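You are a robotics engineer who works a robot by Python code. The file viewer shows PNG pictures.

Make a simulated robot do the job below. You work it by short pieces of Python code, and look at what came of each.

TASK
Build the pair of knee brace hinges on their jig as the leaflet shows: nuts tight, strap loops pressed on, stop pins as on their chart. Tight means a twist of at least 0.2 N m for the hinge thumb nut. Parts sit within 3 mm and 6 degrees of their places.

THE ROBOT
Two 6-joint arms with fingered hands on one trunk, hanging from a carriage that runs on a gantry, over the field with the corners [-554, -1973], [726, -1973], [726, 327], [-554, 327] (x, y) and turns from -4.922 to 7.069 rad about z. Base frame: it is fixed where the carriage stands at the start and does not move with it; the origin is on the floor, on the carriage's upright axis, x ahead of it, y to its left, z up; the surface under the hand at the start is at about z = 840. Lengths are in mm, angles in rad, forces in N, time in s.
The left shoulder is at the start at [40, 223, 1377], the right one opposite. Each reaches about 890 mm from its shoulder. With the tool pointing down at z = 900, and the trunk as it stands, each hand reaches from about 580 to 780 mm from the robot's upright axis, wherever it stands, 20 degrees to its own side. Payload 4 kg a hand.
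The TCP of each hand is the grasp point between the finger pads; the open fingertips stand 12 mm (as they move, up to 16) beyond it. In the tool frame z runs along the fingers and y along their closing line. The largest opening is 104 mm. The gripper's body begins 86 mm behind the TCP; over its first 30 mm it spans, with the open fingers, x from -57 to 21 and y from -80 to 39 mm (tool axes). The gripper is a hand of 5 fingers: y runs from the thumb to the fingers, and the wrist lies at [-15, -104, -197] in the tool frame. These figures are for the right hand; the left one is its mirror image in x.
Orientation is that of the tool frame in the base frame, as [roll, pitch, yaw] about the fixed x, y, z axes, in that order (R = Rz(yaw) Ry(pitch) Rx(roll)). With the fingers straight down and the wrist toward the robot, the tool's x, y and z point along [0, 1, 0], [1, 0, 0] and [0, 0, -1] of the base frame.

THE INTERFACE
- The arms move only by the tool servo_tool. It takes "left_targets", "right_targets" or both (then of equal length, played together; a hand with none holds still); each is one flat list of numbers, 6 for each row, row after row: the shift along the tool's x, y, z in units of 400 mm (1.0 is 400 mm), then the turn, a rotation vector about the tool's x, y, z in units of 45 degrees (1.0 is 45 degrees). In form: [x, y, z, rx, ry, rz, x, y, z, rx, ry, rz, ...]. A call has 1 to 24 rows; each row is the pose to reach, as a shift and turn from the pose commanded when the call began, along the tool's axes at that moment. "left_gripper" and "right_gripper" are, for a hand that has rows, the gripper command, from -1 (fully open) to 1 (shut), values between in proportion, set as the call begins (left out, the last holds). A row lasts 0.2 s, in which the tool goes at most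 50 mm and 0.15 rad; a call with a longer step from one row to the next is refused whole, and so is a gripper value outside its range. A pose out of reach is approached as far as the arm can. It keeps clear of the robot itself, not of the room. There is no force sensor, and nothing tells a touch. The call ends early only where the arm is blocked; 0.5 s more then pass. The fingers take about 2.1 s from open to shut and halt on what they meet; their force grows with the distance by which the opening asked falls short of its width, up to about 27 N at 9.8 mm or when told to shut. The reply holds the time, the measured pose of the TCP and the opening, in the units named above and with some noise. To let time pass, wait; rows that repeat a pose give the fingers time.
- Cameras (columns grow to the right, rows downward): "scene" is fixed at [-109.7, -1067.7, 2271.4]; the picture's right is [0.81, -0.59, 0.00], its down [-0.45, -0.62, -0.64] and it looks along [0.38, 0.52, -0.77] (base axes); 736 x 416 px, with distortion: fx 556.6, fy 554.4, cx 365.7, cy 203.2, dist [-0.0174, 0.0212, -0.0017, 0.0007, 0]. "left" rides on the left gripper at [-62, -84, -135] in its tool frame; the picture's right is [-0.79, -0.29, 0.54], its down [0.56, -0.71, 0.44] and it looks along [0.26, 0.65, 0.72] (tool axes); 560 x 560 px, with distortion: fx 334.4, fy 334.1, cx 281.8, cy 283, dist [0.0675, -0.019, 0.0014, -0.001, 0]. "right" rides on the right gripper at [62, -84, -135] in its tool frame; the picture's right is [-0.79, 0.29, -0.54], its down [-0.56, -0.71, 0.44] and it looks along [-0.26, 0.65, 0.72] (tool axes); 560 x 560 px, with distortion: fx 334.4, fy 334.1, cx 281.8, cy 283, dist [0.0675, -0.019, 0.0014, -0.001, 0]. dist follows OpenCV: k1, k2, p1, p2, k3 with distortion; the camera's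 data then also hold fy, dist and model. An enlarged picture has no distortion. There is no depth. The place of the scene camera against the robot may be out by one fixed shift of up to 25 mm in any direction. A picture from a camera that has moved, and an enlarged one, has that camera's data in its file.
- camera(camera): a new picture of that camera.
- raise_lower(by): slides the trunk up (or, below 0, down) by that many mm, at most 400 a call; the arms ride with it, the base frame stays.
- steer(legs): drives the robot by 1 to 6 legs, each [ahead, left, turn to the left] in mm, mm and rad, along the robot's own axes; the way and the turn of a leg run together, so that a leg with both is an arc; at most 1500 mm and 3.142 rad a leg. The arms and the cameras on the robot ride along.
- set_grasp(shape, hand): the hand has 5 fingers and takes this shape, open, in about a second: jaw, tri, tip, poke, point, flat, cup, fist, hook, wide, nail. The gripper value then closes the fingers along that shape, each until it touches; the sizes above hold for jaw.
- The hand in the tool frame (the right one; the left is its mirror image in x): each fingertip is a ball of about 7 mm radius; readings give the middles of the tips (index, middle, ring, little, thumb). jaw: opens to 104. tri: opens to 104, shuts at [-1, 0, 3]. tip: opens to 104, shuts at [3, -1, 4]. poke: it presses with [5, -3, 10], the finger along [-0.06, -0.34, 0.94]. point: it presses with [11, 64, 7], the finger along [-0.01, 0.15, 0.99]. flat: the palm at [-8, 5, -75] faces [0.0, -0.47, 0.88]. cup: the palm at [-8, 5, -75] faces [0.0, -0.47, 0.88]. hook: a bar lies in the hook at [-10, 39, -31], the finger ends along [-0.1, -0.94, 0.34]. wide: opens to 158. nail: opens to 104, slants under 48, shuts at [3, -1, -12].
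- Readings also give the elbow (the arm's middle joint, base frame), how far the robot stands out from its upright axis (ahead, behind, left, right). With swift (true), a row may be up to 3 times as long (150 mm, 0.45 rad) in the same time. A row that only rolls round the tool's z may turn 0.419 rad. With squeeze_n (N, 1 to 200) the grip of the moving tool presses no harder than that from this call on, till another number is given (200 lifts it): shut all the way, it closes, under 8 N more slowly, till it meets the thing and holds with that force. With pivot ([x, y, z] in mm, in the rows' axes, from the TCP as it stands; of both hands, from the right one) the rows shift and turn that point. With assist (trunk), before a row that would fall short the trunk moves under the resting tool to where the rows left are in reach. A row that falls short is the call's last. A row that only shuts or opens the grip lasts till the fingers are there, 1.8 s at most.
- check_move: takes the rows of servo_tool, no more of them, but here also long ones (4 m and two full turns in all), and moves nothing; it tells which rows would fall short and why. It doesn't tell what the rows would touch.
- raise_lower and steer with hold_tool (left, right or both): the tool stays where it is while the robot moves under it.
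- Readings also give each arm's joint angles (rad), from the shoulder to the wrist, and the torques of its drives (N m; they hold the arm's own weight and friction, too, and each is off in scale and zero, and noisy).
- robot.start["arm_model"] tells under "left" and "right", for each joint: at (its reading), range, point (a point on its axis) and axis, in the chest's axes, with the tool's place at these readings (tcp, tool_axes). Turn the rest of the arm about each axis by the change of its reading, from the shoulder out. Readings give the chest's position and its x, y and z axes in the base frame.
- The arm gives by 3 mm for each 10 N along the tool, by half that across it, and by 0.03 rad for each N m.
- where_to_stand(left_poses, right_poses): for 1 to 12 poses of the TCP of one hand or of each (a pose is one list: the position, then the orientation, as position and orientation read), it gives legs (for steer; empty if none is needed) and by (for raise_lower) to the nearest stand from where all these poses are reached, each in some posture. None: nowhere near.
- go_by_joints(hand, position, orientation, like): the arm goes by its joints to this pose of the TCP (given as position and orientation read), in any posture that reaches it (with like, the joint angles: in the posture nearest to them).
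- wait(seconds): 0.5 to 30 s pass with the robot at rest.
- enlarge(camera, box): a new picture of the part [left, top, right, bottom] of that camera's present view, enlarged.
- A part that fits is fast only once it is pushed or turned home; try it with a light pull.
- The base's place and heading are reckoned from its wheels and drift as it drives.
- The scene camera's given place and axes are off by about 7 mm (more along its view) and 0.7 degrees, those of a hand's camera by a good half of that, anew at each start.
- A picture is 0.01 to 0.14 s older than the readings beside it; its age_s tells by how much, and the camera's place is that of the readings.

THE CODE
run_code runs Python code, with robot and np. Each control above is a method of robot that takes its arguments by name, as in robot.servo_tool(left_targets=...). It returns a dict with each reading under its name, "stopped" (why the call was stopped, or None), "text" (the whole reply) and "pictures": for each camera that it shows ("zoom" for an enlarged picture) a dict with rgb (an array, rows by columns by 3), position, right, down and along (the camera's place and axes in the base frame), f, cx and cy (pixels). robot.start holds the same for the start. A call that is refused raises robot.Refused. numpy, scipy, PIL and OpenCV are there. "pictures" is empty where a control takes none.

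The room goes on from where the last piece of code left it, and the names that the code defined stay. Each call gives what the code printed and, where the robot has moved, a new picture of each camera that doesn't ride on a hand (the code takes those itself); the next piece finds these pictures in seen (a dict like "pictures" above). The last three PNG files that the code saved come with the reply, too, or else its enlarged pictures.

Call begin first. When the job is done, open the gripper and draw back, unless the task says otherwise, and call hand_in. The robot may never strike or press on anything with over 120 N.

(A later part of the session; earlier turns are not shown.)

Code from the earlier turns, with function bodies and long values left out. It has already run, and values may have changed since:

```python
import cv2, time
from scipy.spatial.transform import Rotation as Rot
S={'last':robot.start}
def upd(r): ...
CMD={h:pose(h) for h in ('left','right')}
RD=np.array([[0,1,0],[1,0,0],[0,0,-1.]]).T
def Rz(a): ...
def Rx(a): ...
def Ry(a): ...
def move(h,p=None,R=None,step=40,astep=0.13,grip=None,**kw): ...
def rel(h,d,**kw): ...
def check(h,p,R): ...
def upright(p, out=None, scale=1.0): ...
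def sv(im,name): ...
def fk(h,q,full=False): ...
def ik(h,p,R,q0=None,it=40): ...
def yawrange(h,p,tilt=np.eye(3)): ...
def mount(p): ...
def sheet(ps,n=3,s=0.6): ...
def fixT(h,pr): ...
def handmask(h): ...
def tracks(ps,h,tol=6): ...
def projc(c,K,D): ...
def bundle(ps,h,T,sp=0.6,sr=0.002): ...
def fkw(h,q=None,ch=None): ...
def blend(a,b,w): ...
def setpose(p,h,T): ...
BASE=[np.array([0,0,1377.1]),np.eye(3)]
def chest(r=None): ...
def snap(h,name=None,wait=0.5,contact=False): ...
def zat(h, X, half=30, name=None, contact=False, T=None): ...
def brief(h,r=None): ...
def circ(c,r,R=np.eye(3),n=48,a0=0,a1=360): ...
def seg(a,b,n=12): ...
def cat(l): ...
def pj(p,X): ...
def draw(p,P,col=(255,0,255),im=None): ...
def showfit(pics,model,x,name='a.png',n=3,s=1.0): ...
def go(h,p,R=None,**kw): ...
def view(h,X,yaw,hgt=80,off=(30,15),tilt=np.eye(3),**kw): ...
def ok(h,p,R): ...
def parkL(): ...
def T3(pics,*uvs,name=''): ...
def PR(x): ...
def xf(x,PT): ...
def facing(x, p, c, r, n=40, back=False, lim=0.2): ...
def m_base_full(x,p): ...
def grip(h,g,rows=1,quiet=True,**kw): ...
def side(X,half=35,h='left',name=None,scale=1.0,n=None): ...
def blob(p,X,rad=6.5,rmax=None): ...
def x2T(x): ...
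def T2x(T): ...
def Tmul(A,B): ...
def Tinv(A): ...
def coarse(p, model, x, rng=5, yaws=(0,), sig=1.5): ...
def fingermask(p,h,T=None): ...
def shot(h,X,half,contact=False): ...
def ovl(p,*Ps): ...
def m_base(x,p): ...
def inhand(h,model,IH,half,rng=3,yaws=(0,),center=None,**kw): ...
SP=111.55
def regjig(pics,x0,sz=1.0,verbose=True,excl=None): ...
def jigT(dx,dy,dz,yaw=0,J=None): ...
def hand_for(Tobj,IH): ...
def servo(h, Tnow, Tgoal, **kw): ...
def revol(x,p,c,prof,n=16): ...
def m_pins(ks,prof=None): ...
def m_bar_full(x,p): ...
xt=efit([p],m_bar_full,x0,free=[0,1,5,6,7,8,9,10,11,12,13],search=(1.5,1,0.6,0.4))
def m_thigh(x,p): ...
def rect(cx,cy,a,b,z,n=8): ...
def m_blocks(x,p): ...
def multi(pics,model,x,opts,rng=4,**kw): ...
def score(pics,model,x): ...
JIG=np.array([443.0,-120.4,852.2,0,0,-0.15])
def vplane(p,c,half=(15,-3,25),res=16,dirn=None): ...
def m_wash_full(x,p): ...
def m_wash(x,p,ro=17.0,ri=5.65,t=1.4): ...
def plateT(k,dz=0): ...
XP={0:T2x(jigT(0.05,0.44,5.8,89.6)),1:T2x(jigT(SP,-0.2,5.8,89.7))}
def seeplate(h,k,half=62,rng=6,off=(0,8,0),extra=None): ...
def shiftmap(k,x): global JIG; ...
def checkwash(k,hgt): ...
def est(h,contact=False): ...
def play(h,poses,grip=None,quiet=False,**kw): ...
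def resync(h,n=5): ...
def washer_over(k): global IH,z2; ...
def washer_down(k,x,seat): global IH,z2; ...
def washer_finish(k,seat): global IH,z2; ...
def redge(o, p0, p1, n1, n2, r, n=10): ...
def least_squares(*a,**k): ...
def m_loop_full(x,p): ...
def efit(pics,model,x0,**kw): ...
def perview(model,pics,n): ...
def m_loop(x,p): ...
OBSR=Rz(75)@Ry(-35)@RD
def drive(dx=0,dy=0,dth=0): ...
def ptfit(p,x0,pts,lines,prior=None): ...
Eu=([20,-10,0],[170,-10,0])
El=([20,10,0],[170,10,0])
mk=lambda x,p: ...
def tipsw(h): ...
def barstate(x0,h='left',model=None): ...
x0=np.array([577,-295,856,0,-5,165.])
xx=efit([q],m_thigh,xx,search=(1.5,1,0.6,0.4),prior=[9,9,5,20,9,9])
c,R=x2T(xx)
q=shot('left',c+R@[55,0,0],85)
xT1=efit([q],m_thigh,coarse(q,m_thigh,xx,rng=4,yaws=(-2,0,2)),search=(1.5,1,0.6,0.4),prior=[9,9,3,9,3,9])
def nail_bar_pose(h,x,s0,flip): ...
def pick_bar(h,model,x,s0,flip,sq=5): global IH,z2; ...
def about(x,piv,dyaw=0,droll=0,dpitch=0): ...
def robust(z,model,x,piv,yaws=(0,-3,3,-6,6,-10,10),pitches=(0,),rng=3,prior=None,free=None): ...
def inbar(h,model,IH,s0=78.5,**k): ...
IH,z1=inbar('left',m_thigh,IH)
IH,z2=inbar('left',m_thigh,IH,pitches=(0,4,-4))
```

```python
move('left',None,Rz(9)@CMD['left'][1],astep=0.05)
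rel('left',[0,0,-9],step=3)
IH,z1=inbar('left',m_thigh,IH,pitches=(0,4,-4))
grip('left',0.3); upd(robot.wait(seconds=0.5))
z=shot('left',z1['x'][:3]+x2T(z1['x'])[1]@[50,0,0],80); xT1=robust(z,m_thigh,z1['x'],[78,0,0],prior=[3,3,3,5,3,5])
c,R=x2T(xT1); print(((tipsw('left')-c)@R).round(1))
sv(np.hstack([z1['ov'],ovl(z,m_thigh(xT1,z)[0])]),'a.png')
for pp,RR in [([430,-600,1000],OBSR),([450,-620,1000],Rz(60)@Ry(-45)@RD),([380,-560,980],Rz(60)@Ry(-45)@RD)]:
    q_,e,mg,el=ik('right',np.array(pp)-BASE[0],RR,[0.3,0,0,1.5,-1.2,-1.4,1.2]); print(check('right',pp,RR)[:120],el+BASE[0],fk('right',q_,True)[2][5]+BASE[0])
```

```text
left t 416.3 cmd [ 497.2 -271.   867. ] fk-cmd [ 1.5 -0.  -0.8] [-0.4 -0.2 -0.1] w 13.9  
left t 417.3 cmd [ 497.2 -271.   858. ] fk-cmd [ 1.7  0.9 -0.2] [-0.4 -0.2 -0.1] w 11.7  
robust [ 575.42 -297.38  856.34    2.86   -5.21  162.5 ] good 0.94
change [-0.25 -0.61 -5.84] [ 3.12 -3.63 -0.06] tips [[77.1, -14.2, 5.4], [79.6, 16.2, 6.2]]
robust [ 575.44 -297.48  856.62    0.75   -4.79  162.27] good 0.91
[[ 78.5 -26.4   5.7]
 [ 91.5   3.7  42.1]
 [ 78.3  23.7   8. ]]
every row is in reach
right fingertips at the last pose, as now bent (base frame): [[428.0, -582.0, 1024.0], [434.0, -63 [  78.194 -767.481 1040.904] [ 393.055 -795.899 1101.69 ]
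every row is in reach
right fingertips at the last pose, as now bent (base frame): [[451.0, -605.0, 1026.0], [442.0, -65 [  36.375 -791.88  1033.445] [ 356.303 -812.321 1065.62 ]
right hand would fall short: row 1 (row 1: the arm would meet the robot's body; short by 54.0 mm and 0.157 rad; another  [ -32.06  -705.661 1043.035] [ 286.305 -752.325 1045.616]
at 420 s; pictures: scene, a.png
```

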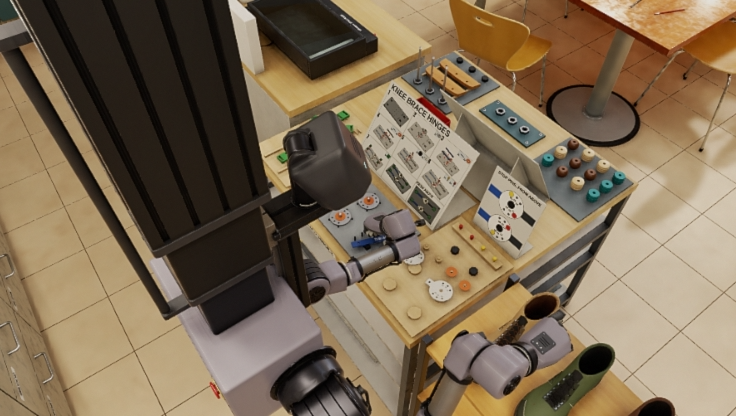

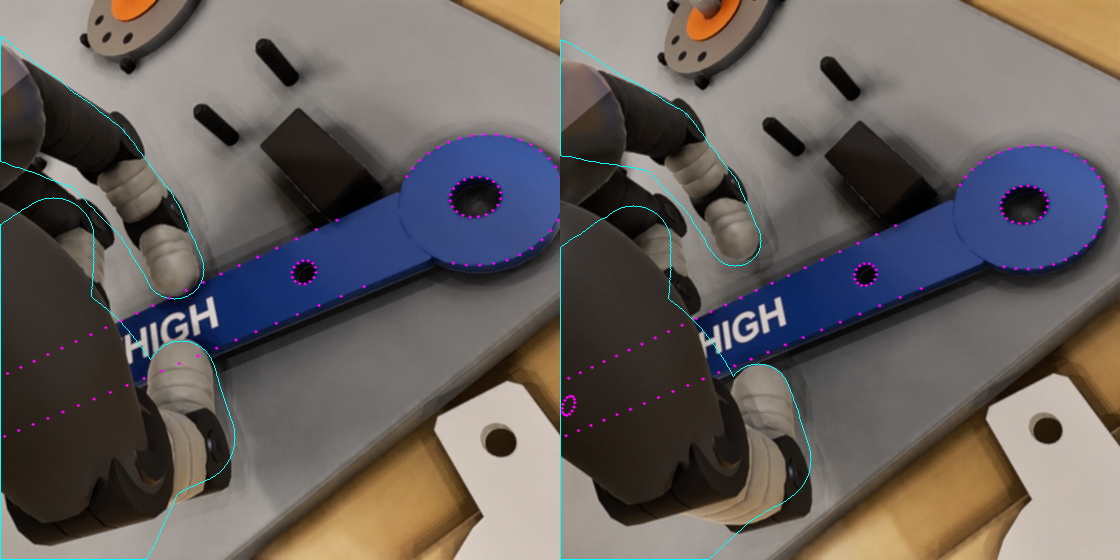

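```python
rel('left',[0,0,60],step=12,quiet=True)
go('left',[500,-270,940],Rz(35)@RD,quiet=True); go('left',[500,-270,940],RD,quiet=True); resync('left',5)
upd(robot.set_grasp(shape='tri',hand='left')); grip('left',0.5)
drive(20,200)
go('right',[490,-560,1080],Rz(40)@Ry(-30)@RD,quiet=True); go('right',[500,-500,1000],OBSR,quiet=True); go('right',[510,-430,940],OBSR)
resync('right',3)
go('left',XP[1][:3]+[0,12,42],RD); upd(robot.wait(seconds=0.5))
xl,z=seeplate('left',1,rng=7,extra=[circ(XP[1][:3]+[0,0,1],19)[0]])
s=zat('right',XP[1][:3]+[0,0,20],45)
xs=efit([s],m_base,coarse(s,m_base,xl,rng=6),free=[0,2,5],search=(1.5,1,0.6,0.4))
s2=dict(s); s2['rgb']=ovl(s,m_base(xs,s)[0],tipsw('left')+xs[:3]-xl[:3])
sv(np.hstack([z['ov'],upright(s2,out=560)]),'a.png')
```

```text
resync left [ 1.83  0.65 -0.26] [-0.31 -0.15 -0.06] read [ 1.4   1.35 -0.02] [-0.26 -0.17 -0.1 ]
base [ -19.7 -362.8 1377.1] 0.18
right t 436.7 cmd [ 510. -430.  940.] fk-cmd [ 1.8  0.3 -1.4] [ 0.2  0.1 -0.6] w 39.9  
resync right [ 1.39 -0.23 -1.47] [ 0.23 -0.03 -0.5 ] read [ 0.97 -0.93 -2.03] [ 0.2   0.01 -0.45]
left t 437.5 cmd [ 556.  -110.8  900.4] fk-cmd [-0.8  1.3 -0.9] [-0.3  0.   0.3] w 25.5  
fit [ 557.08 -122.55  858.1     0.      0.     89.35] n 157 good 0.99 med 0.04
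fit [ 557.29 -117.5   858.07    0.      0.     89.98] n 192 good 0.76 med 0.147
at 438 s; pictures: scene, a.png
```

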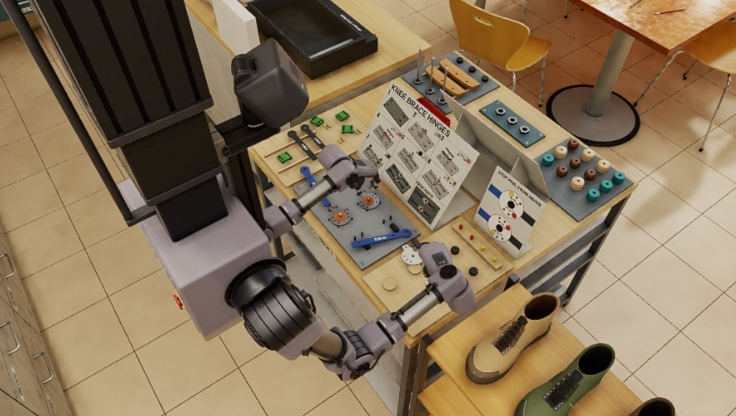

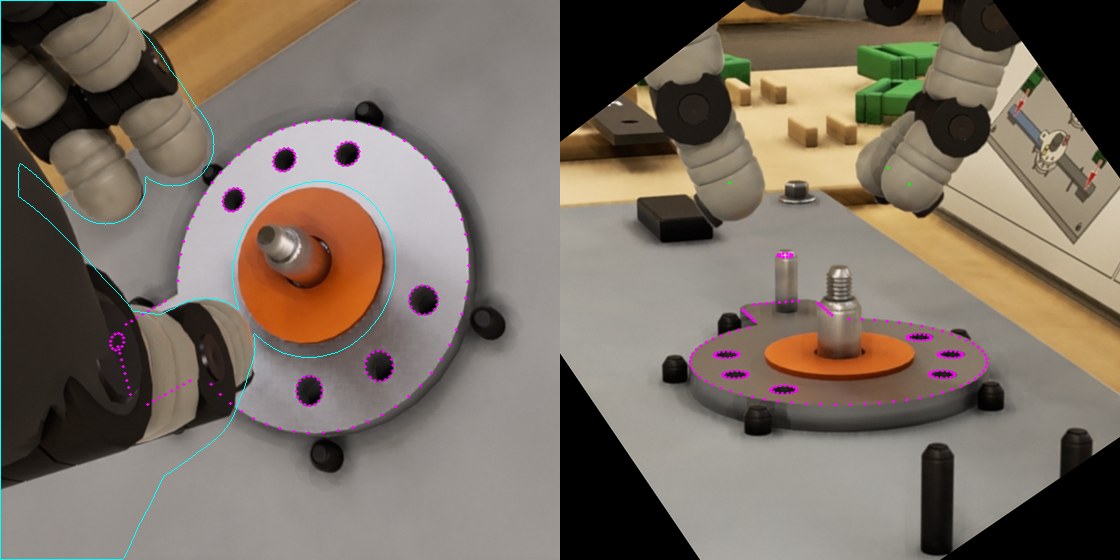

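```python
print(S['last']['left_fingertips'])
XP[1][:]=xl; d=xl[:3]-JIG[:3]
view('left',[445,-45,862],0,85,off=(30,10))
z=shot('left',[445,-55,860],100)
XP[0][:3]=xl[:3]+[-SP+0.1,0.6,0]
xa=efit([z],m_base,coarse(z,m_base,XP[0],rng=4),search=(1.5,1,0.6,0.4),prior=[9,9,3,0.5,0.5,2])
z3=shot('left',[445,20,863],125)
xT2=robust(z3,m_thigh,np.r_[xt[:3]+[0,-1,0],0,0,xt[5]],[150,0,0],yaws=(0,-1,1),rng=5,prior=[3,3,3,1,1,2])
s=zat('right',[441,-70,862],25)
xs=efit([s],m_base,coarse(s,m_base,xa,rng=6),free=[0,2],search=(1.5,1,0.6,0.4)); dd=xs[:3]-xa[:3]
c,R=x2T(xT2); e=c+R@[181,0,0]+dd; print('bar end',e-dd,'plate',xa[:3])
im=vplane(s,np.r_[e[:2],xs[2]],(25,-12,16),18)
sv(np.hstack([ovl(z,m_base(xa,z)[0]),ovl(z3,m_thigh(xT2,z3)[0])]),'a.png'); sv(im,'b.png')
```

```text
[[-6.9, 19.8, 3.7], [9.8, 20.4, 3.1], [25.8, -7.4, -54.9], [41.4, -9.7, -61.0], [-0.3, -21.0, 2.0]]
fit [ 444.37 -121.4   859.17   -0.02    0.04   89.21] n 158 good 0.94 med 0.079
robust [459.57 117.84 862.71   0.42   0.03 -97.02] good 1.0
fit [ 443.55 -120.97  859.2    -0.02    0.04   89.21] n 192 good 0.89 med 0.085
bar end [437.438 -61.805 862.63 ] plate [ 444.366 -121.396  859.172]
at 440 s; pictures: scene, a.png, b.png
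```

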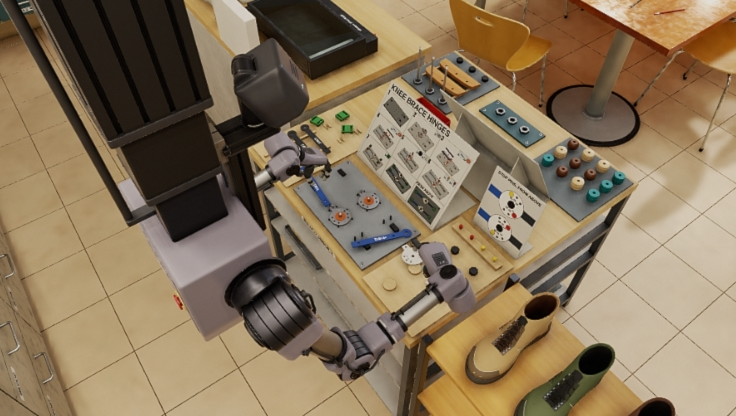

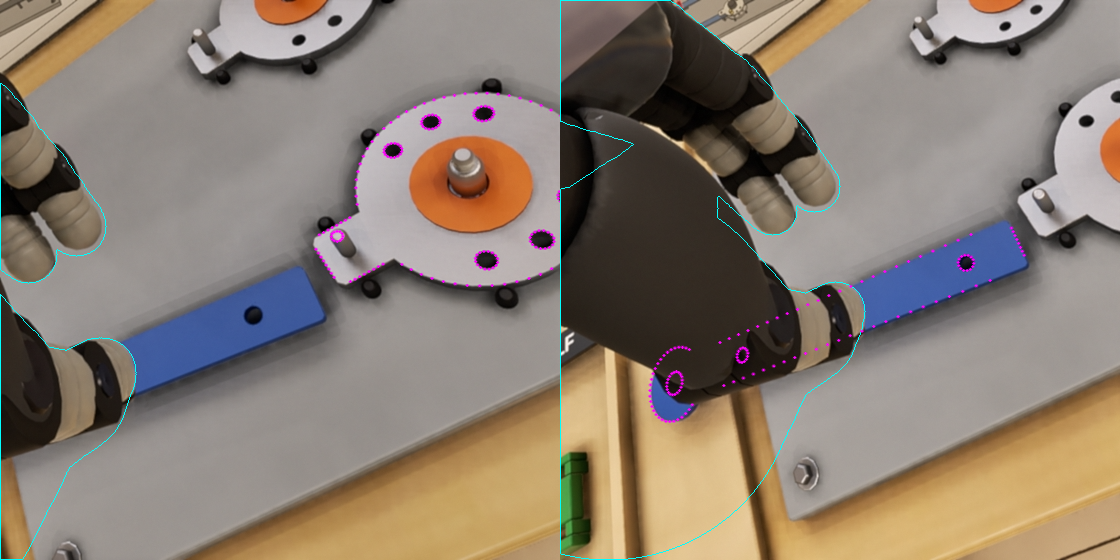

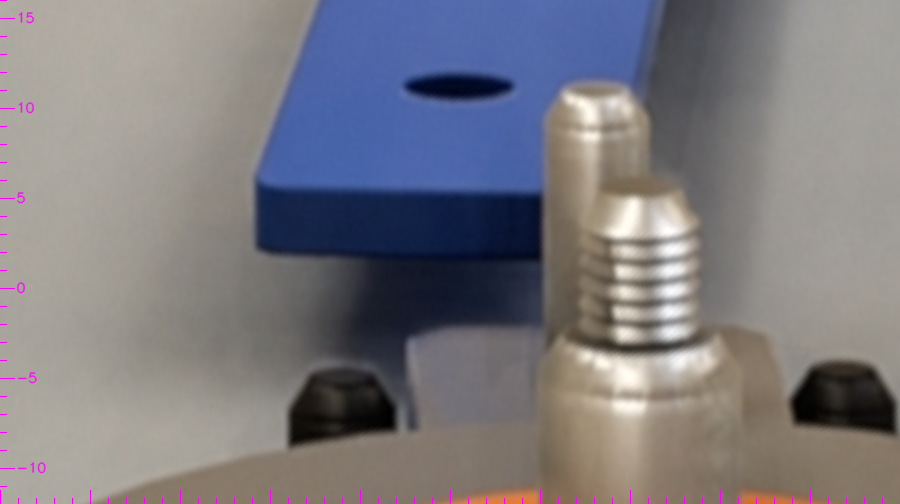

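```python
TH=list(np.array([16.9,5.23,10.0,181.0,43.4,3.2,158.9,3.17])*0.990)
_mb=m_base
def m_base(x,p):
    P,Tn=_mb(np.zeros(6),p); return xf(x,(P*0.9965,Tn))
_mw=m_wash
def m_wash(x,p): return _mw(x,p,16.85,5.6,1.45)
JIG[2]=852.7
for k in XP: XP[k][2]=858.7
go('left',[480,-75,950],RD,quiet=True)
go('right',[500,-520,1030],OBSR,quiet=True); go('right',[500,-660,1190],Ry(-30)@RD)
drive(-20,-200)
grip('left',0.35)
x=xT1+[-0.5,-1,2.3,0,0,0]; c,R=x2T(x); Rg=R@Rz(-90)@RD
go('left',c+R@[78,0,45]-Rg@[0,8,0],Rg); upd(robot.wait(seconds=0.5))
z=shot('left',c+R@[50,0,0],85); xT1=robust(z,m_thigh,x,[78,0,0],rng=6,prior=[3,3,3,2,2,5])
sv(ovl(z,m_thigh(xT1,z)[0]),'a.png')
```

```text
right t 444.8 cmd [ 500. -660. 1190.] fk-cmd [ 1.2  0.2 -0.1] [-0.1  0.1  0.2] w 39.9  
base [ -38.6 -562.9 1377.1] 0.18
left t 450.9 cmd [ 502.2 -283.   910.4] fk-cmd [-0.1  2.1  0.6] [0.4 0.1 0.4] w 32.5  
robust [ 577.46 -298.56  857.89    0.93   -4.4   161.93] good 0.99
at 451 s; pictures: scene, a.png
```

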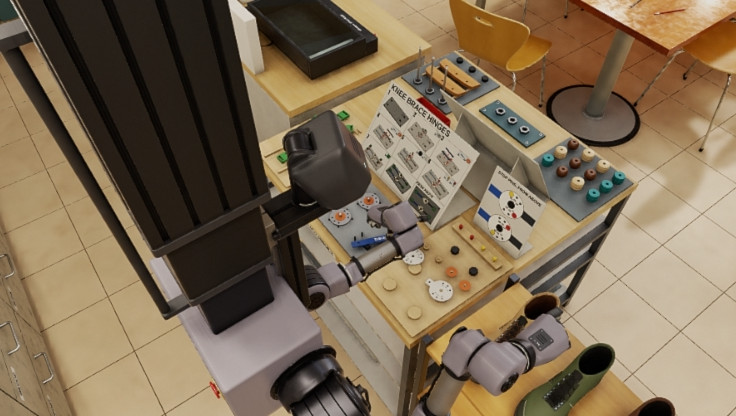

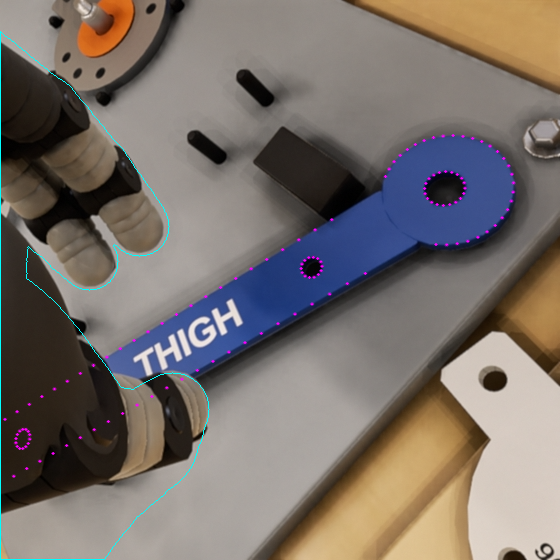

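```python
def tri_bar_pose(h,x,s0,flip,v=1.6):
    sg=1 if h=='right' else -1; c,R=x2T(x); Rg=R@Rz(flip)@RD@Rx(-1.2)
    return c+R@[s0,0,-v]-Rg@np.array([-0.9*sg,-0.8,3.0]),Rg
def pick_bar(h,model,x,s0,flip,sq=7,v=1.6):
    global IH,z2
    pg,Rg=tri_bar_pose(h,x,s0,flip,v); c,R=x2T(x)
    go(h,pg+[0,0,25],Rg,quiet=True); move(h,pg+[0,0,3],step=6,quiet=True); upd(robot.wait(seconds=0.5))
    for it in range(3):
        z=shot(h,c+R@[50,0,0],75); x1=robust(z,model,x,[s0,0,0],prior=[3,3,1,0.5,0.5,2])
        sv(ovl(z,model(x1,z)[0]),'a.png')
        assert S['q']>0.75 and np.linalg.norm(x1[:3]-x[:3])<3
        pg,_=tri_bar_pose(h,x1,s0,flip,v); e=pg-z['T'][0]; print('err',e.round(2))
        if it and abs(e[2])<0.4 and np.abs(e[:2]).max()<1: break
        rel(h,e,step=3,quiet=True); upd(robot.wait(seconds=0.5))
    grip(h,1.0,squeeze_n=sq,quiet=False); brief(h)
    IH=Tmul(Tinv(est(h)),x2T(x1))
    IH,z2=inbar(h,model,IH,s0)
    sv(np.hstack([ovl(z,model(x1,z)[0]),z2['ov']]),'a.png')
pick_bar('left',m_thigh,xT1,77.7,-90)
```

```text
robust [ 577.76 -298.11  858.6     0.9    -4.38  161.97] good 1.0
err [ 0.47  0.22 -2.25]
robust [ 576.97 -298.17  858.39    0.96   -4.36  161.96] good 1.0
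err [-1.01 -0.06 -0.36]
robust [ 577.42 -298.04  858.25    0.96   -4.43  162.03] good 0.99
err [ 0.49  0.15 -0.09]
grip 1.0 w 13.5 [[-7.6, 15.8, 4.3], [10.1, 14.8, 3.6], [26.1, -6.1, -65.0], [41.6, -10.2, -69.8], [0.1, -14.9, 3.1]]
left t 458.0 cmd [ 504.5 -274.   865.6] fk-cmd [-0.2  0.6  0.6] [0.1 0.3 0.1] w 13.5  
robust [ 577.61 -296.48  857.96    1.04   -4.57  162.51] good 0.98
change [0.28 1.53 0.31] [ 0.13  0.14 -0.48] tips [[69.2, -15.4, -2.3], [77.2, 15.3, -1.9]]
at 458 s; pictures: scene, a.png
```

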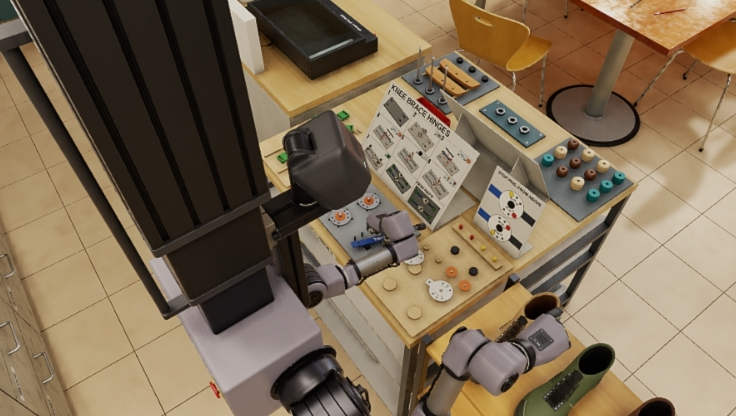

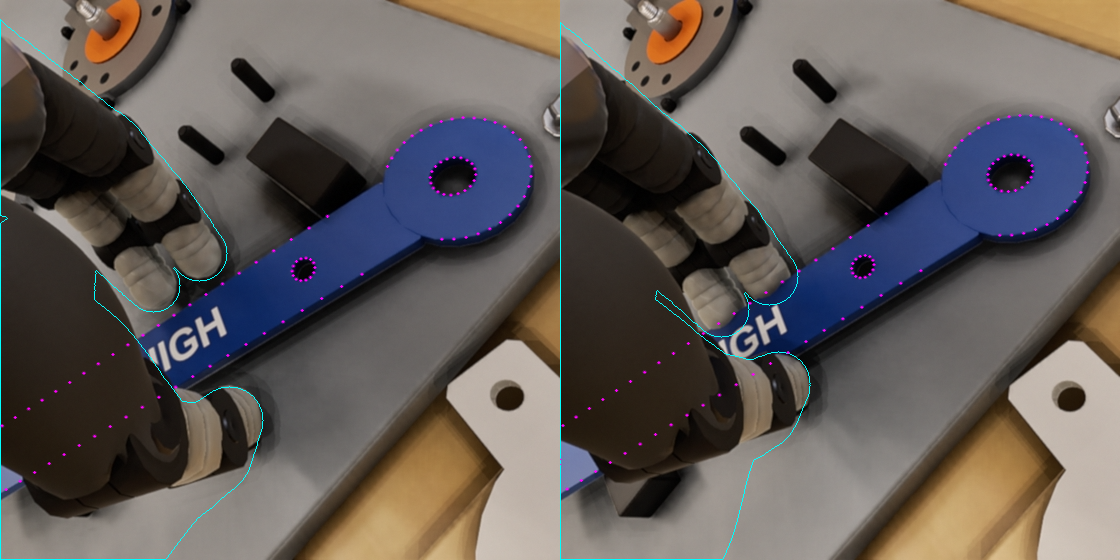

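```python
rel('left',[0,0,25],step=5)
IH,z2=inbar('left',m_thigh,IH,77.7,pitches=(0,3,-3))
sv(z2['ov'],'a.png')
```

```text
left t 459.5 cmd [ 504.5 -274.   890.6] fk-cmd [-1.4  1.4 -1.1] [0.2 0.4 0.2] w 13.5  
robust [ 578.65 -293.42  881.74    1.31   -5.17  165.06] good 0.92
change [-0.32  3.17  0.94] [ 0.49  0.59 -2.54] tips [[68.9, -15.3, -2.0], [76.3, 14.7, -2.4]]
at 459 s; pictures: scene, a.png
```

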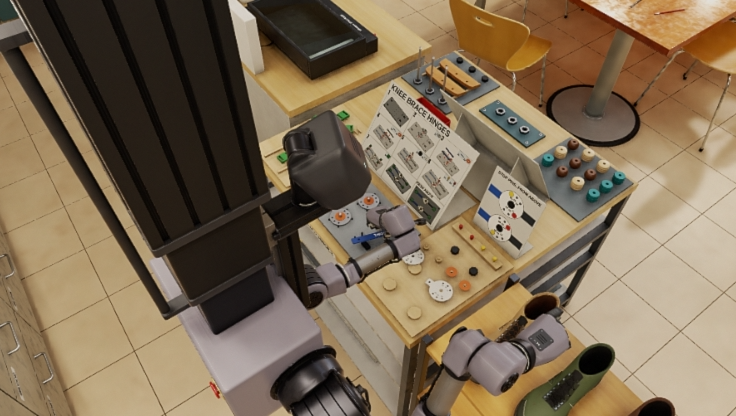

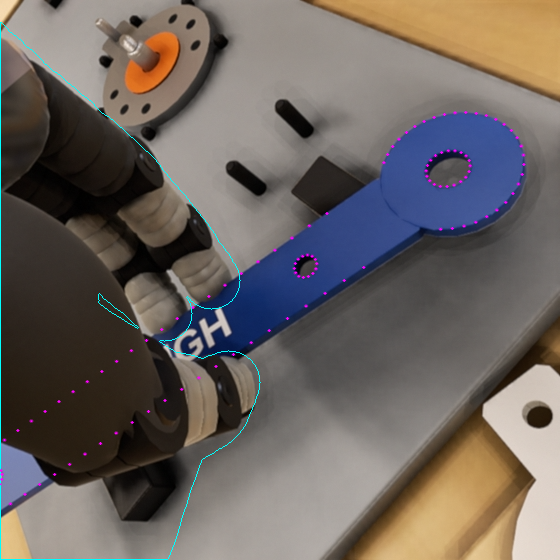

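```python
def barT(k,hgt,flip=0): 
    c,R=x2T(XP[k]); return c+[0,0,hgt],R@Rz(flip)
Th=hand_for(barT(1,32),IH)
go('left',[505,-274,908],step=8,quiet=True)
go('left',[517,-272,908],Th[1],quiet=True,astep=0.11)
drive(35,228)
go('left',*Th,step=8); upd(robot.wait(seconds=0.5))
IH,z2=inbar('left',m_thigh,IH,77.7,pitches=(0,3,-3))
def barmask(x): return [xf(x,circ([0,0,0],19.5))[0],xf(x,rect(90,0,90,12.5,0))[0],xf(x,rect(90,0,90,12,-4))[0],xf(x,circ([0,0,-4],19))[0]]
x,z=seeplate('left',1,rng=7,extra=barmask(z2['x'])+[circ(XP[1][:3]+[0,0,1],19)[0]])
sv(np.hstack([z2['ov'],z['ov']]),'a.png')
```

```text
base [  -5.1 -333.7 1377.1] 0.18
left t 467.8 cmd [557.7 -45.1 892.4] fk-cmd [-0.2  0.1  0.6] [-0.1  0.1  0.2] w 14.4  
robust [ 556.56 -122.37  889.17   -0.72   -1.4    89.4 ] good 0.88
change [ 0.15 -0.59  1.63] [-0.66  1.45  0.05] tips [[68.7, -15.1, -2.2], [78.4, 15.5, -2.2]]
fit [ 556.32 -123.2   858.44    0.      0.     89.46] n 98 good 1.0 med 0.039
at 468 s; pictures: scene, a.png
```

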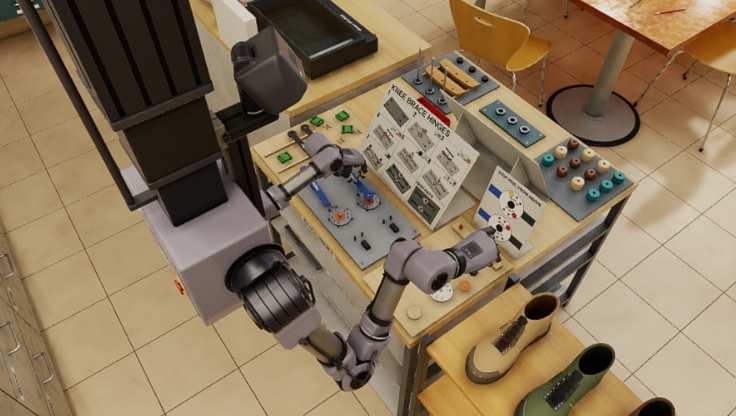

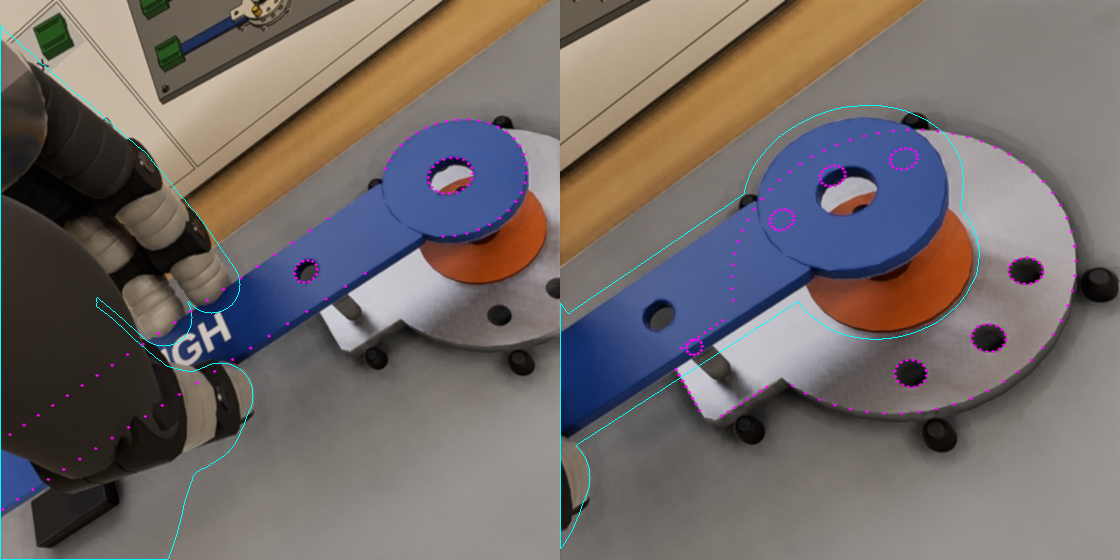

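```python
shiftmap(1,x)
def measure_bar(h,k,model,flip,s0,extra=()):
    global IH,z2
    x=T2x(Tmul(est(h),IH)); z=shot(h,x[:3]+x2T(x)[1]@[22,0,-6],58)
    xb_=efit([z],model,x,search=(1.5,0.8,0.5,0.3),prior=[3,3,2,2,2,3],verbose=False); qb=S['q']
    if qb<0.7: xb_=robust(z,model,x,[s0,0,0],prior=[3,3,2,2,2,3],pitches=(0,2,-2)); qb=S['q']
    zq=dict(z); zq['mask']=z['mask'].copy()
    for P in barmask(xb_)+[circ(XP[k][:3]+[0,0,1],19)[0]]+list(extra): cv2.fillConvexPoly(zq['mask'],cv2.convexHull(pj(z,P).astype(np.int32)),0)
    xp_=efit([zq],m_base,XP[k],free=[0,1,2,5],search=(2,1,0.6,0.4),prior=[9,9,0.6,1,1,0.5],verbose=False); qp=S['q']
    IH=Tmul(Tinv(z['T']),x2T(xb_)); z['x']=xb_; z['xp']=xp_; z['ov']=ovl(zq,model(xb_,z)[0],m_base(xp_,z)[0]); z2=z
    d=xb_-xp_; d[5]=(d[5]-flip+180)%360-180
    print('bar-plate',d.round(2),'q',round(qb,2),round(qp,2)); return d
def bar_to(h,k,hgt,flip=0,gain=1.0,**kw):
    c,R=x2T(z2['xp']); Tn=x2T(z2['x']); Tg=(c+[0,0,hgt],R@Rz(flip)); Tb=blend(Tn,Tg,gain); Tb[0][2]=Tg[0][2]
    servo(h,Tn,Tb,step=3,quiet=True,**kw); upd(robot.wait(seconds=0.5))
z2['xp']=x
bar_to('left',1,26); measure_bar('left',1,m_thigh,0,77.7)
bar_to('left',1,19.6); d=measure_bar('left',1,m_thigh,0,77.7)
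sv(z2['ov'],'a.png')
```

```text
map shift [-0.76 -0.65 -0.26]
bar-plate [-2.13  0.21 28.95 -0.46  1.74 -1.23] q 0.82 1.0
bar-plate [ 0.52 -0.37 19.45 -0.14  0.13 -0.08] q 0.82 0.99
at 471 s; pictures: scene, a.png
```

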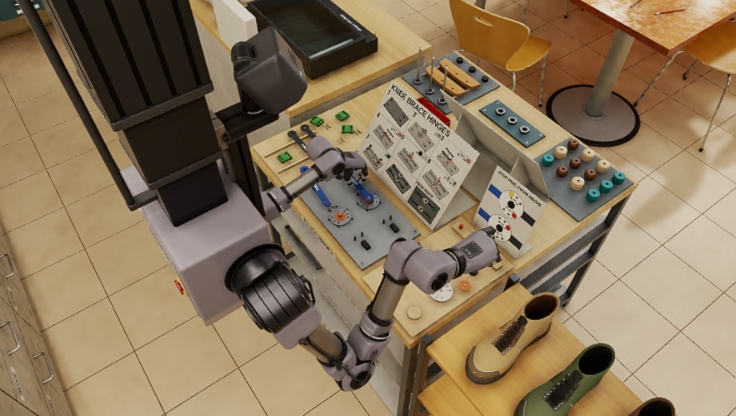

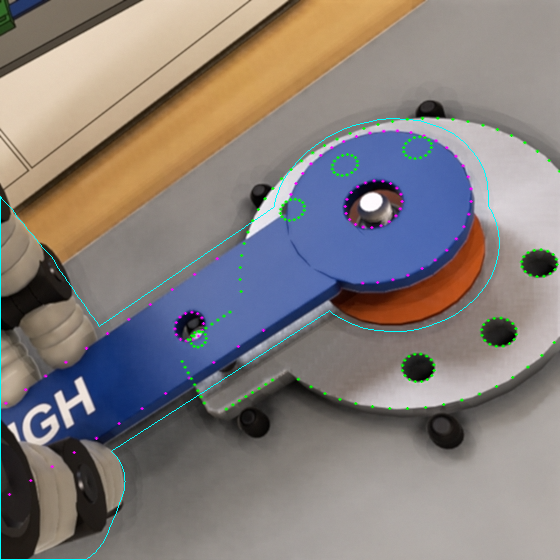

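```python
ims=[]
for hgt in (16.5,13.5,9.5):
    bar_to('left',1,hgt,gain=0.8); d=measure_bar('left',1,m_thigh,0,77.7); brief('left'); ims.append(z2['ov'])
    if abs(d[2]-hgt)>1.3 or abs(d[4])>1.5: print('catch?'); break
sv(sheet(ims,3,1),'a.png')
```

```text
bar-plate [-0.34  0.29 16.7   0.1   0.37  0.1 ] q 0.76 0.94
left t 472.4 cmd [557.4 -45.8 876. ] fk-cmd [-1.5  0.5  0. ] [0.1 0.3 0.2] w 14.9  
bar-plate [ 0.13 -0.51 13.55 -0.06  0.03 -0.03] q 0.73 0.99
left t 473.5 cmd [557.8 -46.  873.2] fk-cmd [-0.8 -0.4 -0. ] [-0.3  0.3  0.3] w 14.9  
robust [ 557.11 -122.89  867.11   -0.71   -0.77   89.94] good 0.76
bar-plate [ 0.7  -0.83  9.18 -0.71 -0.77  0.51] q 0.76 0.94
left t 474.6 cmd [557.7 -45.6 869.1] fk-cmd [-0.5 -0.5  1.2] [-0.2  0.3  0.2] w 14.9
at 475 s; pictures: scene, a.png
```

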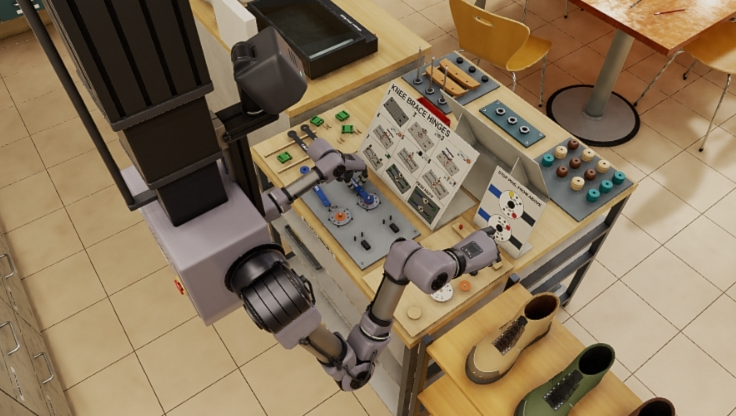

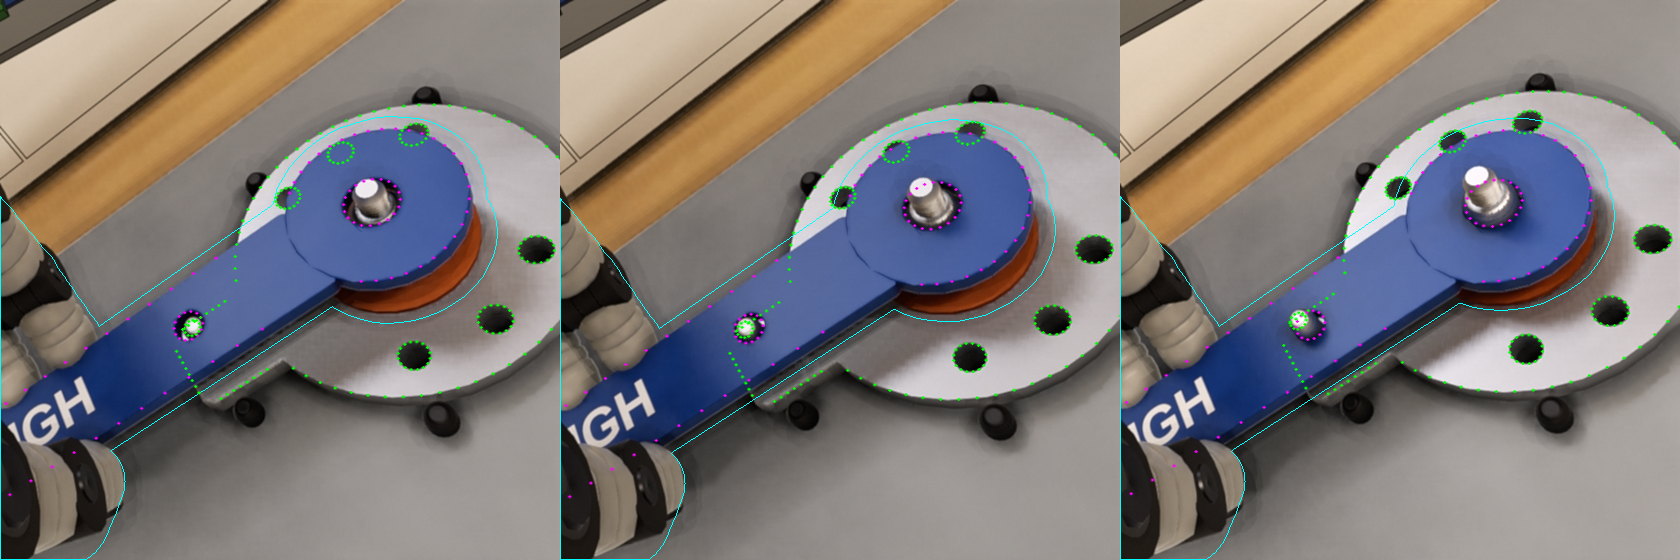

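```python
rel('left',[-0.1,0.2,-3.9],step=2)
grip('left',0.35); rel('left',[0,0,35],step=8); upd(robot.wait(seconds=0.5))
IH=Tmul(Tinv(est('left')),barT(1,5.25))
d=measure_bar('left',1,m_thigh,0,77.7)
z=shot('left',barT(1,5)[0]+[0,55,0],95); xq=efit([z],m_thigh,T2x(barT(1,5.25)),search=(2,1,0.6,0.4),prior=[3,3,2,2,2,3]); print(xq-z2['xp'])
sv(np.hstack([z2['ov'],ovl(z,m_thigh(xq,z)[0])]),'a.png')
```

```text
left t 475.2 cmd [557.6 -45.4 865.2] fk-cmd [-0.9  0.8  0.6] [-0.2  0.3  0.2] w 14.9  
left t 478.8 cmd [557.6 -45.4 900.2] fk-cmd [-1.  -0.4  0.5] [-0.3  0.3  0.2] w 35.9  
bar-plate [-0.52  0.41  5.9   0.02  0.09 -0.06] q 0.76 1.0
fit [ 556.24 -121.76  863.67   -0.68    0.06   89.45] n 87 good 0.78 med 0.062
[-0.231  0.346  5.331 -0.679  0.064 -0.049]
at 479 s; pictures: scene, a.png
```

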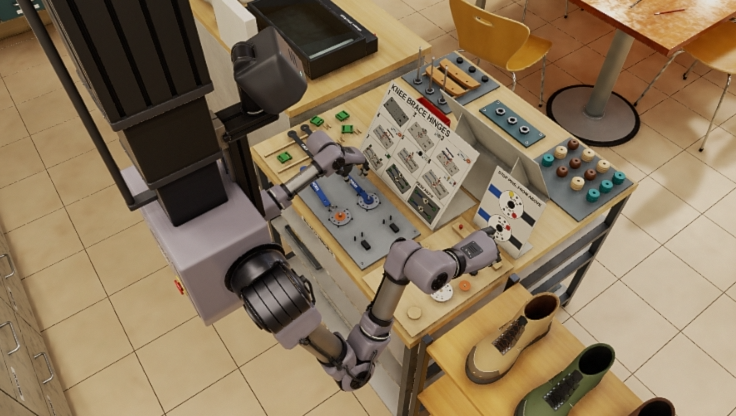

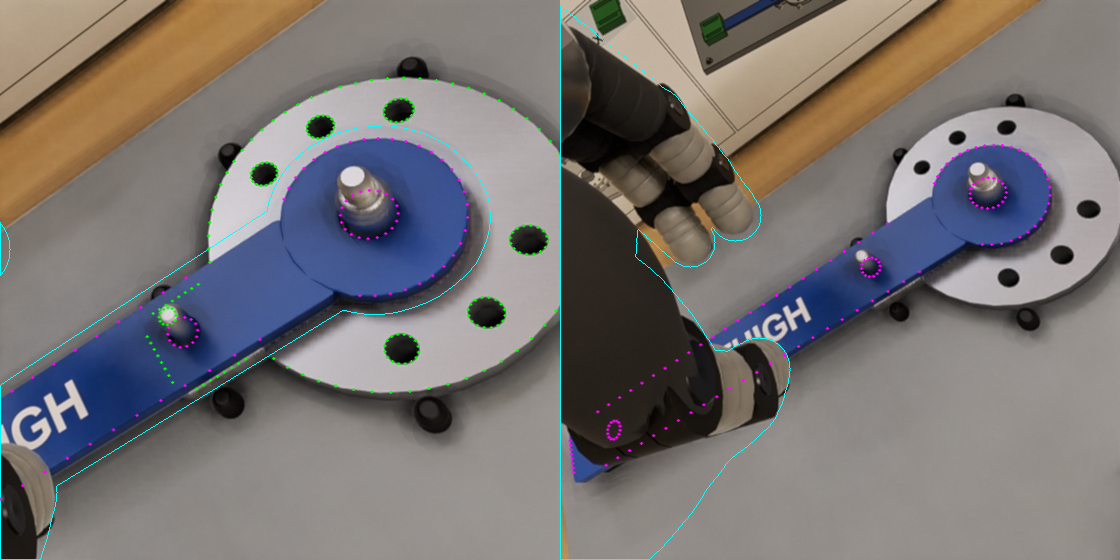

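```python
XP[1][:]=z2['xp']; XP[1][2]=858.7
for dz in (-510,-580,-650):
    print('dz',dz)
    for x in (400,450,500,550):
        print(x,[(lambda r:r and r[0])(yawrange('left',np.array([x,y,dz]))) for y in (150,220,290,360)])
```

```text
dz -510
400 [None, [-100, 30], [-110, 120], [-110, 120]]
450 [None, [-110, 50], [-110, 130], [-110, 130]]
500 [[-130, 0], [-120, 140], [-120, 140], [-140, 170]]
550 [[-120, 20], [-120, 130], [-110, 130], [-90, 130]]
dz -580
400 [[-130, 0], [-130, 150], [-130, 150], [-130, 150]]
450 [[-180, 10], [-170, 160], [-160, 160], [-160, 170]]
500 [[-130, 30], [-120, 130], [-110, 140], [-90, 140]]
550 [[-90, 90], [-90, 100], [-80, 110], [-70, 110]]
dz -650
400 [[-180, 40], [-170, 150], [-160, 160], [-120, 170]]
450 [[-120, 110], [-120, 130], [-100, 130], [-80, 130]]
500 [[-90, 80], [-90, 90], [-80, 100], [-60, 100]]
550 [[-60, 60], [-60, 70], [-50, 70], [-30, 70]]
at 479 s; pictures: none, as the robot has not moved
```

```python
rel('left',[-40,0,50],quiet=True)
drive(-55,75)
R_=Rz(-35)@RD
view('left',[450,45,863],-30,100,off=(60,10))
z=shot('left',[450,20,863],130); xT2=robust(z,m_thigh,xT2+[0,0,2,0,0,0],[80,0,0],yaws=(0,-1,1),rng=6,prior=[3,3,3,1,1,2])
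xa,za=seeplate('left',0,rng=6,extra=[circ(XP[0][:3]+[0,0,1],19)[0]])
zb=shot('left',[445,38,860],35)
blk=rect(xa[0]+0.3,xa[1]+157.4,7.5,15.9,xa[2]+1.5)[0]
sv(np.hstack([ovl(z,m_thigh(xT2,z)[0]),za['ov'],ovl(zb,blk)]),'a.png')
```

```text
base [ -59.1 -259.7 1377.1] 0.18
robust [459.02 116.11 864.29   1.    -0.17 -97.13] good 0.98
fit [ 444.06 -120.51  859.92    0.      0.     89.15] n 111 good 0.87 med 0.034
at 484 s; pictures: scene, a.png
```

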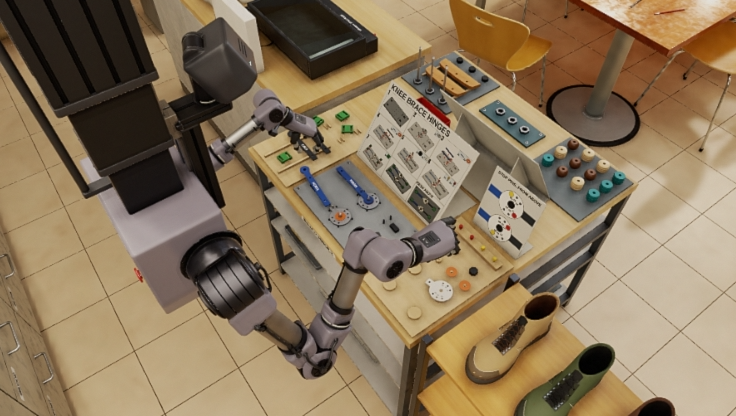

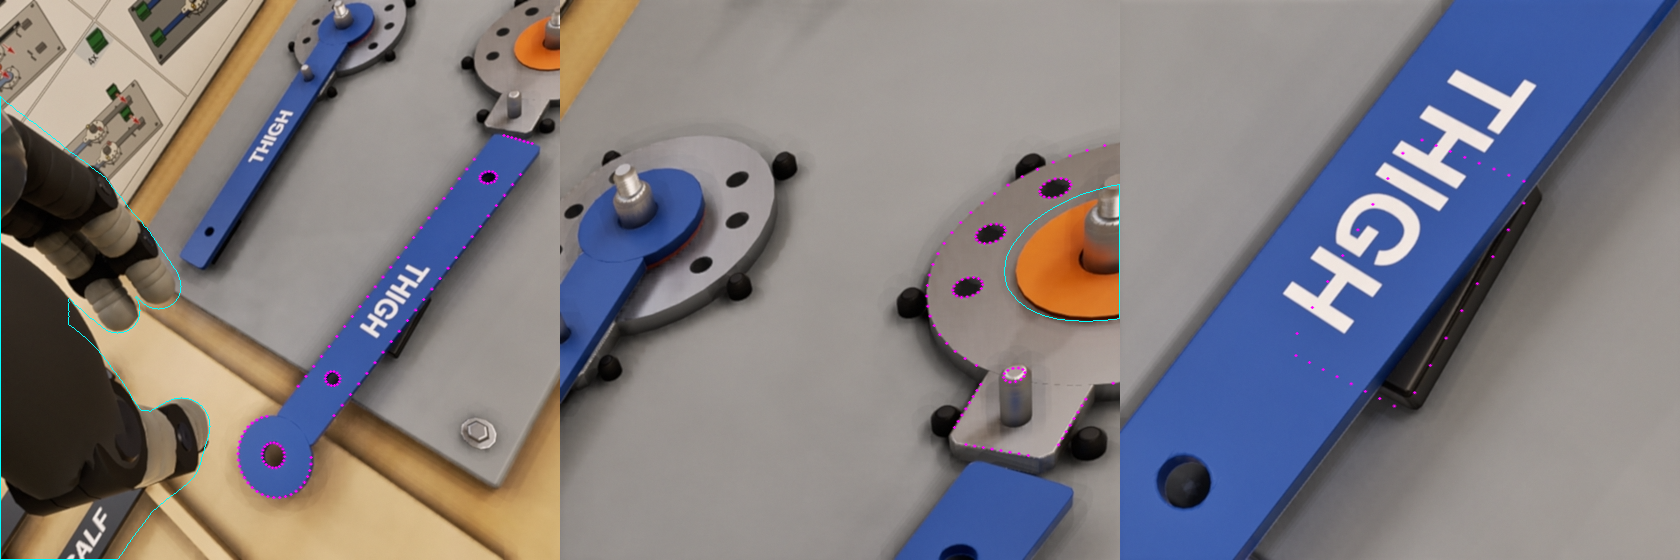

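```python
def inbar(h,model,IH,s0=77.7,sv_=50,**k):
    x=T2x(Tmul(est(h),IH)); z=shot(h,x[:3]+x2T(x)[1]@[sv_,0,0],75)
    x=robust(z,model,x,[s0,0,0],prior=[3,3,3,5,3,5],**k)
    IH2=Tmul(Tinv(z['T']),x2T(x)); c,R=x2T(x)
    print('change',(IH2[0]-IH[0]).round(2),np.degrees(Rot.from_matrix(IH2[1]@IH[1].T).as_rotvec()).round(2),'tips',((tipsw(h)-c)@R).round(1).tolist())
    z['ov']=ovl(z,model(x,z)[0]); z['x']=x
    return IH2,z
def pick_bar(h,model,x,s0,flip,sq=7,v=1.6,adj=lambda x:x,sv_=50,close=True):
    global IH,z2
    pg,Rg=tri_bar_pose(h,adj(x),s0,flip,v); c,R=x2T(x)
    go(h,pg+[0,0,35],Rg,quiet=True); upd(robot.wait(seconds=0.5))
    z=shot(h,c+R@[sv_,0,0],85); x0=robust(z,model,x,[s0,0,0],rng=5,prior=[3,3,1,0.5,0.5,2]); sv(ovl(z,model(x0,z)[0]),'a.png')
    assert S['q']>0.7 and np.linalg.norm(x0[:3]-x[:3])<6
    x=x0; pg,Rg=tri_bar_pose(h,adj(x),s0,flip,v)
    move(h,pg+[0,0,20],Rg,quiet=True); move(h,pg+[0,0,3],step=6,quiet=True); upd(robot.wait(seconds=0.5))
    for it in range(3):
        z=shot(h,c+R@[sv_,0,0],75); x1=robust(z,model,x,[s0,0,0],prior=[3,3,1,0.5,0.5,2])
        sv(ovl(z,model(x1,z)[0]),'a.png')
        assert S['q']>0.7 and np.linalg.norm(x1[:3]-x[:3])<3
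        pg,_=tri_bar_pose(h,adj(x1),s0,flip,v); e=pg-z['T'][0]; print('err',e.round(2))
        if it and abs(e[2])<0.4 and np.abs(e[:2]).max()<1: break
        rel(h,e,step=3,quiet=True); upd(robot.wait(seconds=0.5))
    if not close: return x1
    grip(h,1.0,squeeze_n=sq,quiet=False); brief(h)
    IH=Tmul(Tinv(est(h)),x2T(adj(x1)))
    IH,z2=inbar(h,model,IH,s0,sv_)
    sv(np.hstack([ovl(z,model(x1,z)[0]),z2['ov']]),'a.png')
adj=lambda x: about(x,np.array([77.7,0,0]),3)+[-3,0,0,0,0,0]
grip('left',0.3)
xT2[3:5]=0
x1=pick_bar('left',m_thigh,xT2,77.7,90,adj=adj,sv_=115,close=False)
```

```text
robust [459.17 116.78 864.49   0.11  -0.07 -97.25] good 0.97
robust [459.2  116.33 864.54   0.12  -0.09 -97.31] good 0.93
err [ 0.11 -0.32 -2.89]
robust [459.23 116.38 864.45   0.09   0.01 -97.28] good 0.95
err [ 0.19  0.09 -0.25]
at 490 s; pictures: scene, a.png
```

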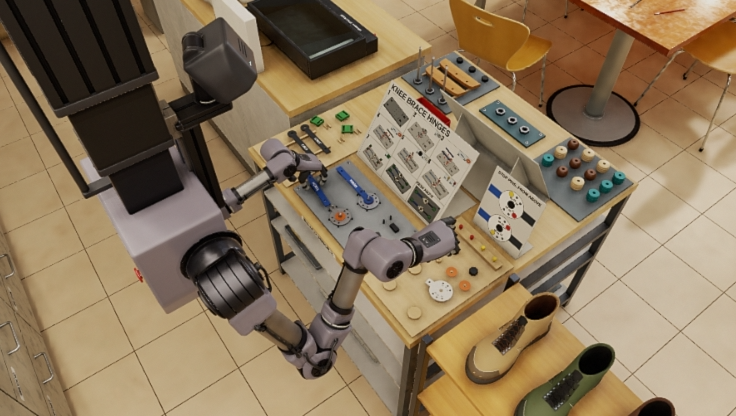

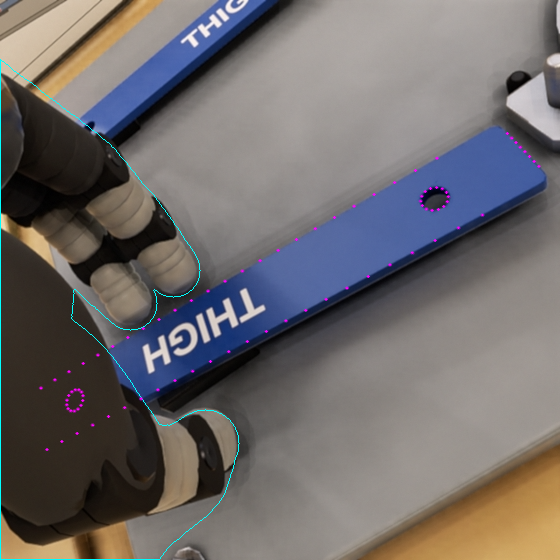

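```python
grip('left',1.0,squeeze_n=7,quiet=False); brief('left')
IH=Tmul(Tinv(est('left')),x2T(adj(x1)))
IH,z1=inbar('left',m_thigh,IH,77.7,115)
assert S['q']>0.7 and abs(z1['x'][3])<6
rel('left',[0,0,20],step=5)
IH,z2=inbar('left',m_thigh,IH,77.7,115,pitches=(0,3,-3))
sv(np.hstack([z1['ov'],z2['ov']]),'a.png')
```

```text
grip 1.0 w 16.7 [[-7.4, 14.7, 2.8], [10.0, 12.4, 3.6], [26.9, -6.1, -64.5], [43.7, -8.1, -68.9], [-0.8, -18.8, 3.0]]
left t 492.4 cmd [447.1  38.4 866.1] fk-cmd [-1.8 -1.1 -0.1] [-0.2  0.4  0.4] w 16.7  
robust [442.32 116.68 864.1   -0.05  -0.14 -88.77] good 0.92
change [-0.82 -9.84  0.14] [ 0.12 -0.04 -5.5 ] tips [[87.3, 16.9, -0.7], [69.7, 16.2, -1.5], [77.5, -15.8, -1.6]]
left t 493.5 cmd [447.1  38.4 886.1] fk-cmd [-1.7 -0.4  0.2] [-0.1  0.3  0.4] w 16.2  
robust [441.96 116.47 883.53   1.17  -0.59 -88.69] good 0.94
change [-0.34 -0.37  0.64] [-1.24 -0.34 -0.1 ] tips [[87.0, 17.1, -1.1], [69.4, 16.5, -1.8], [77.2, -15.6, -1.3]]
at 494 s; pictures: scene, a.png
```

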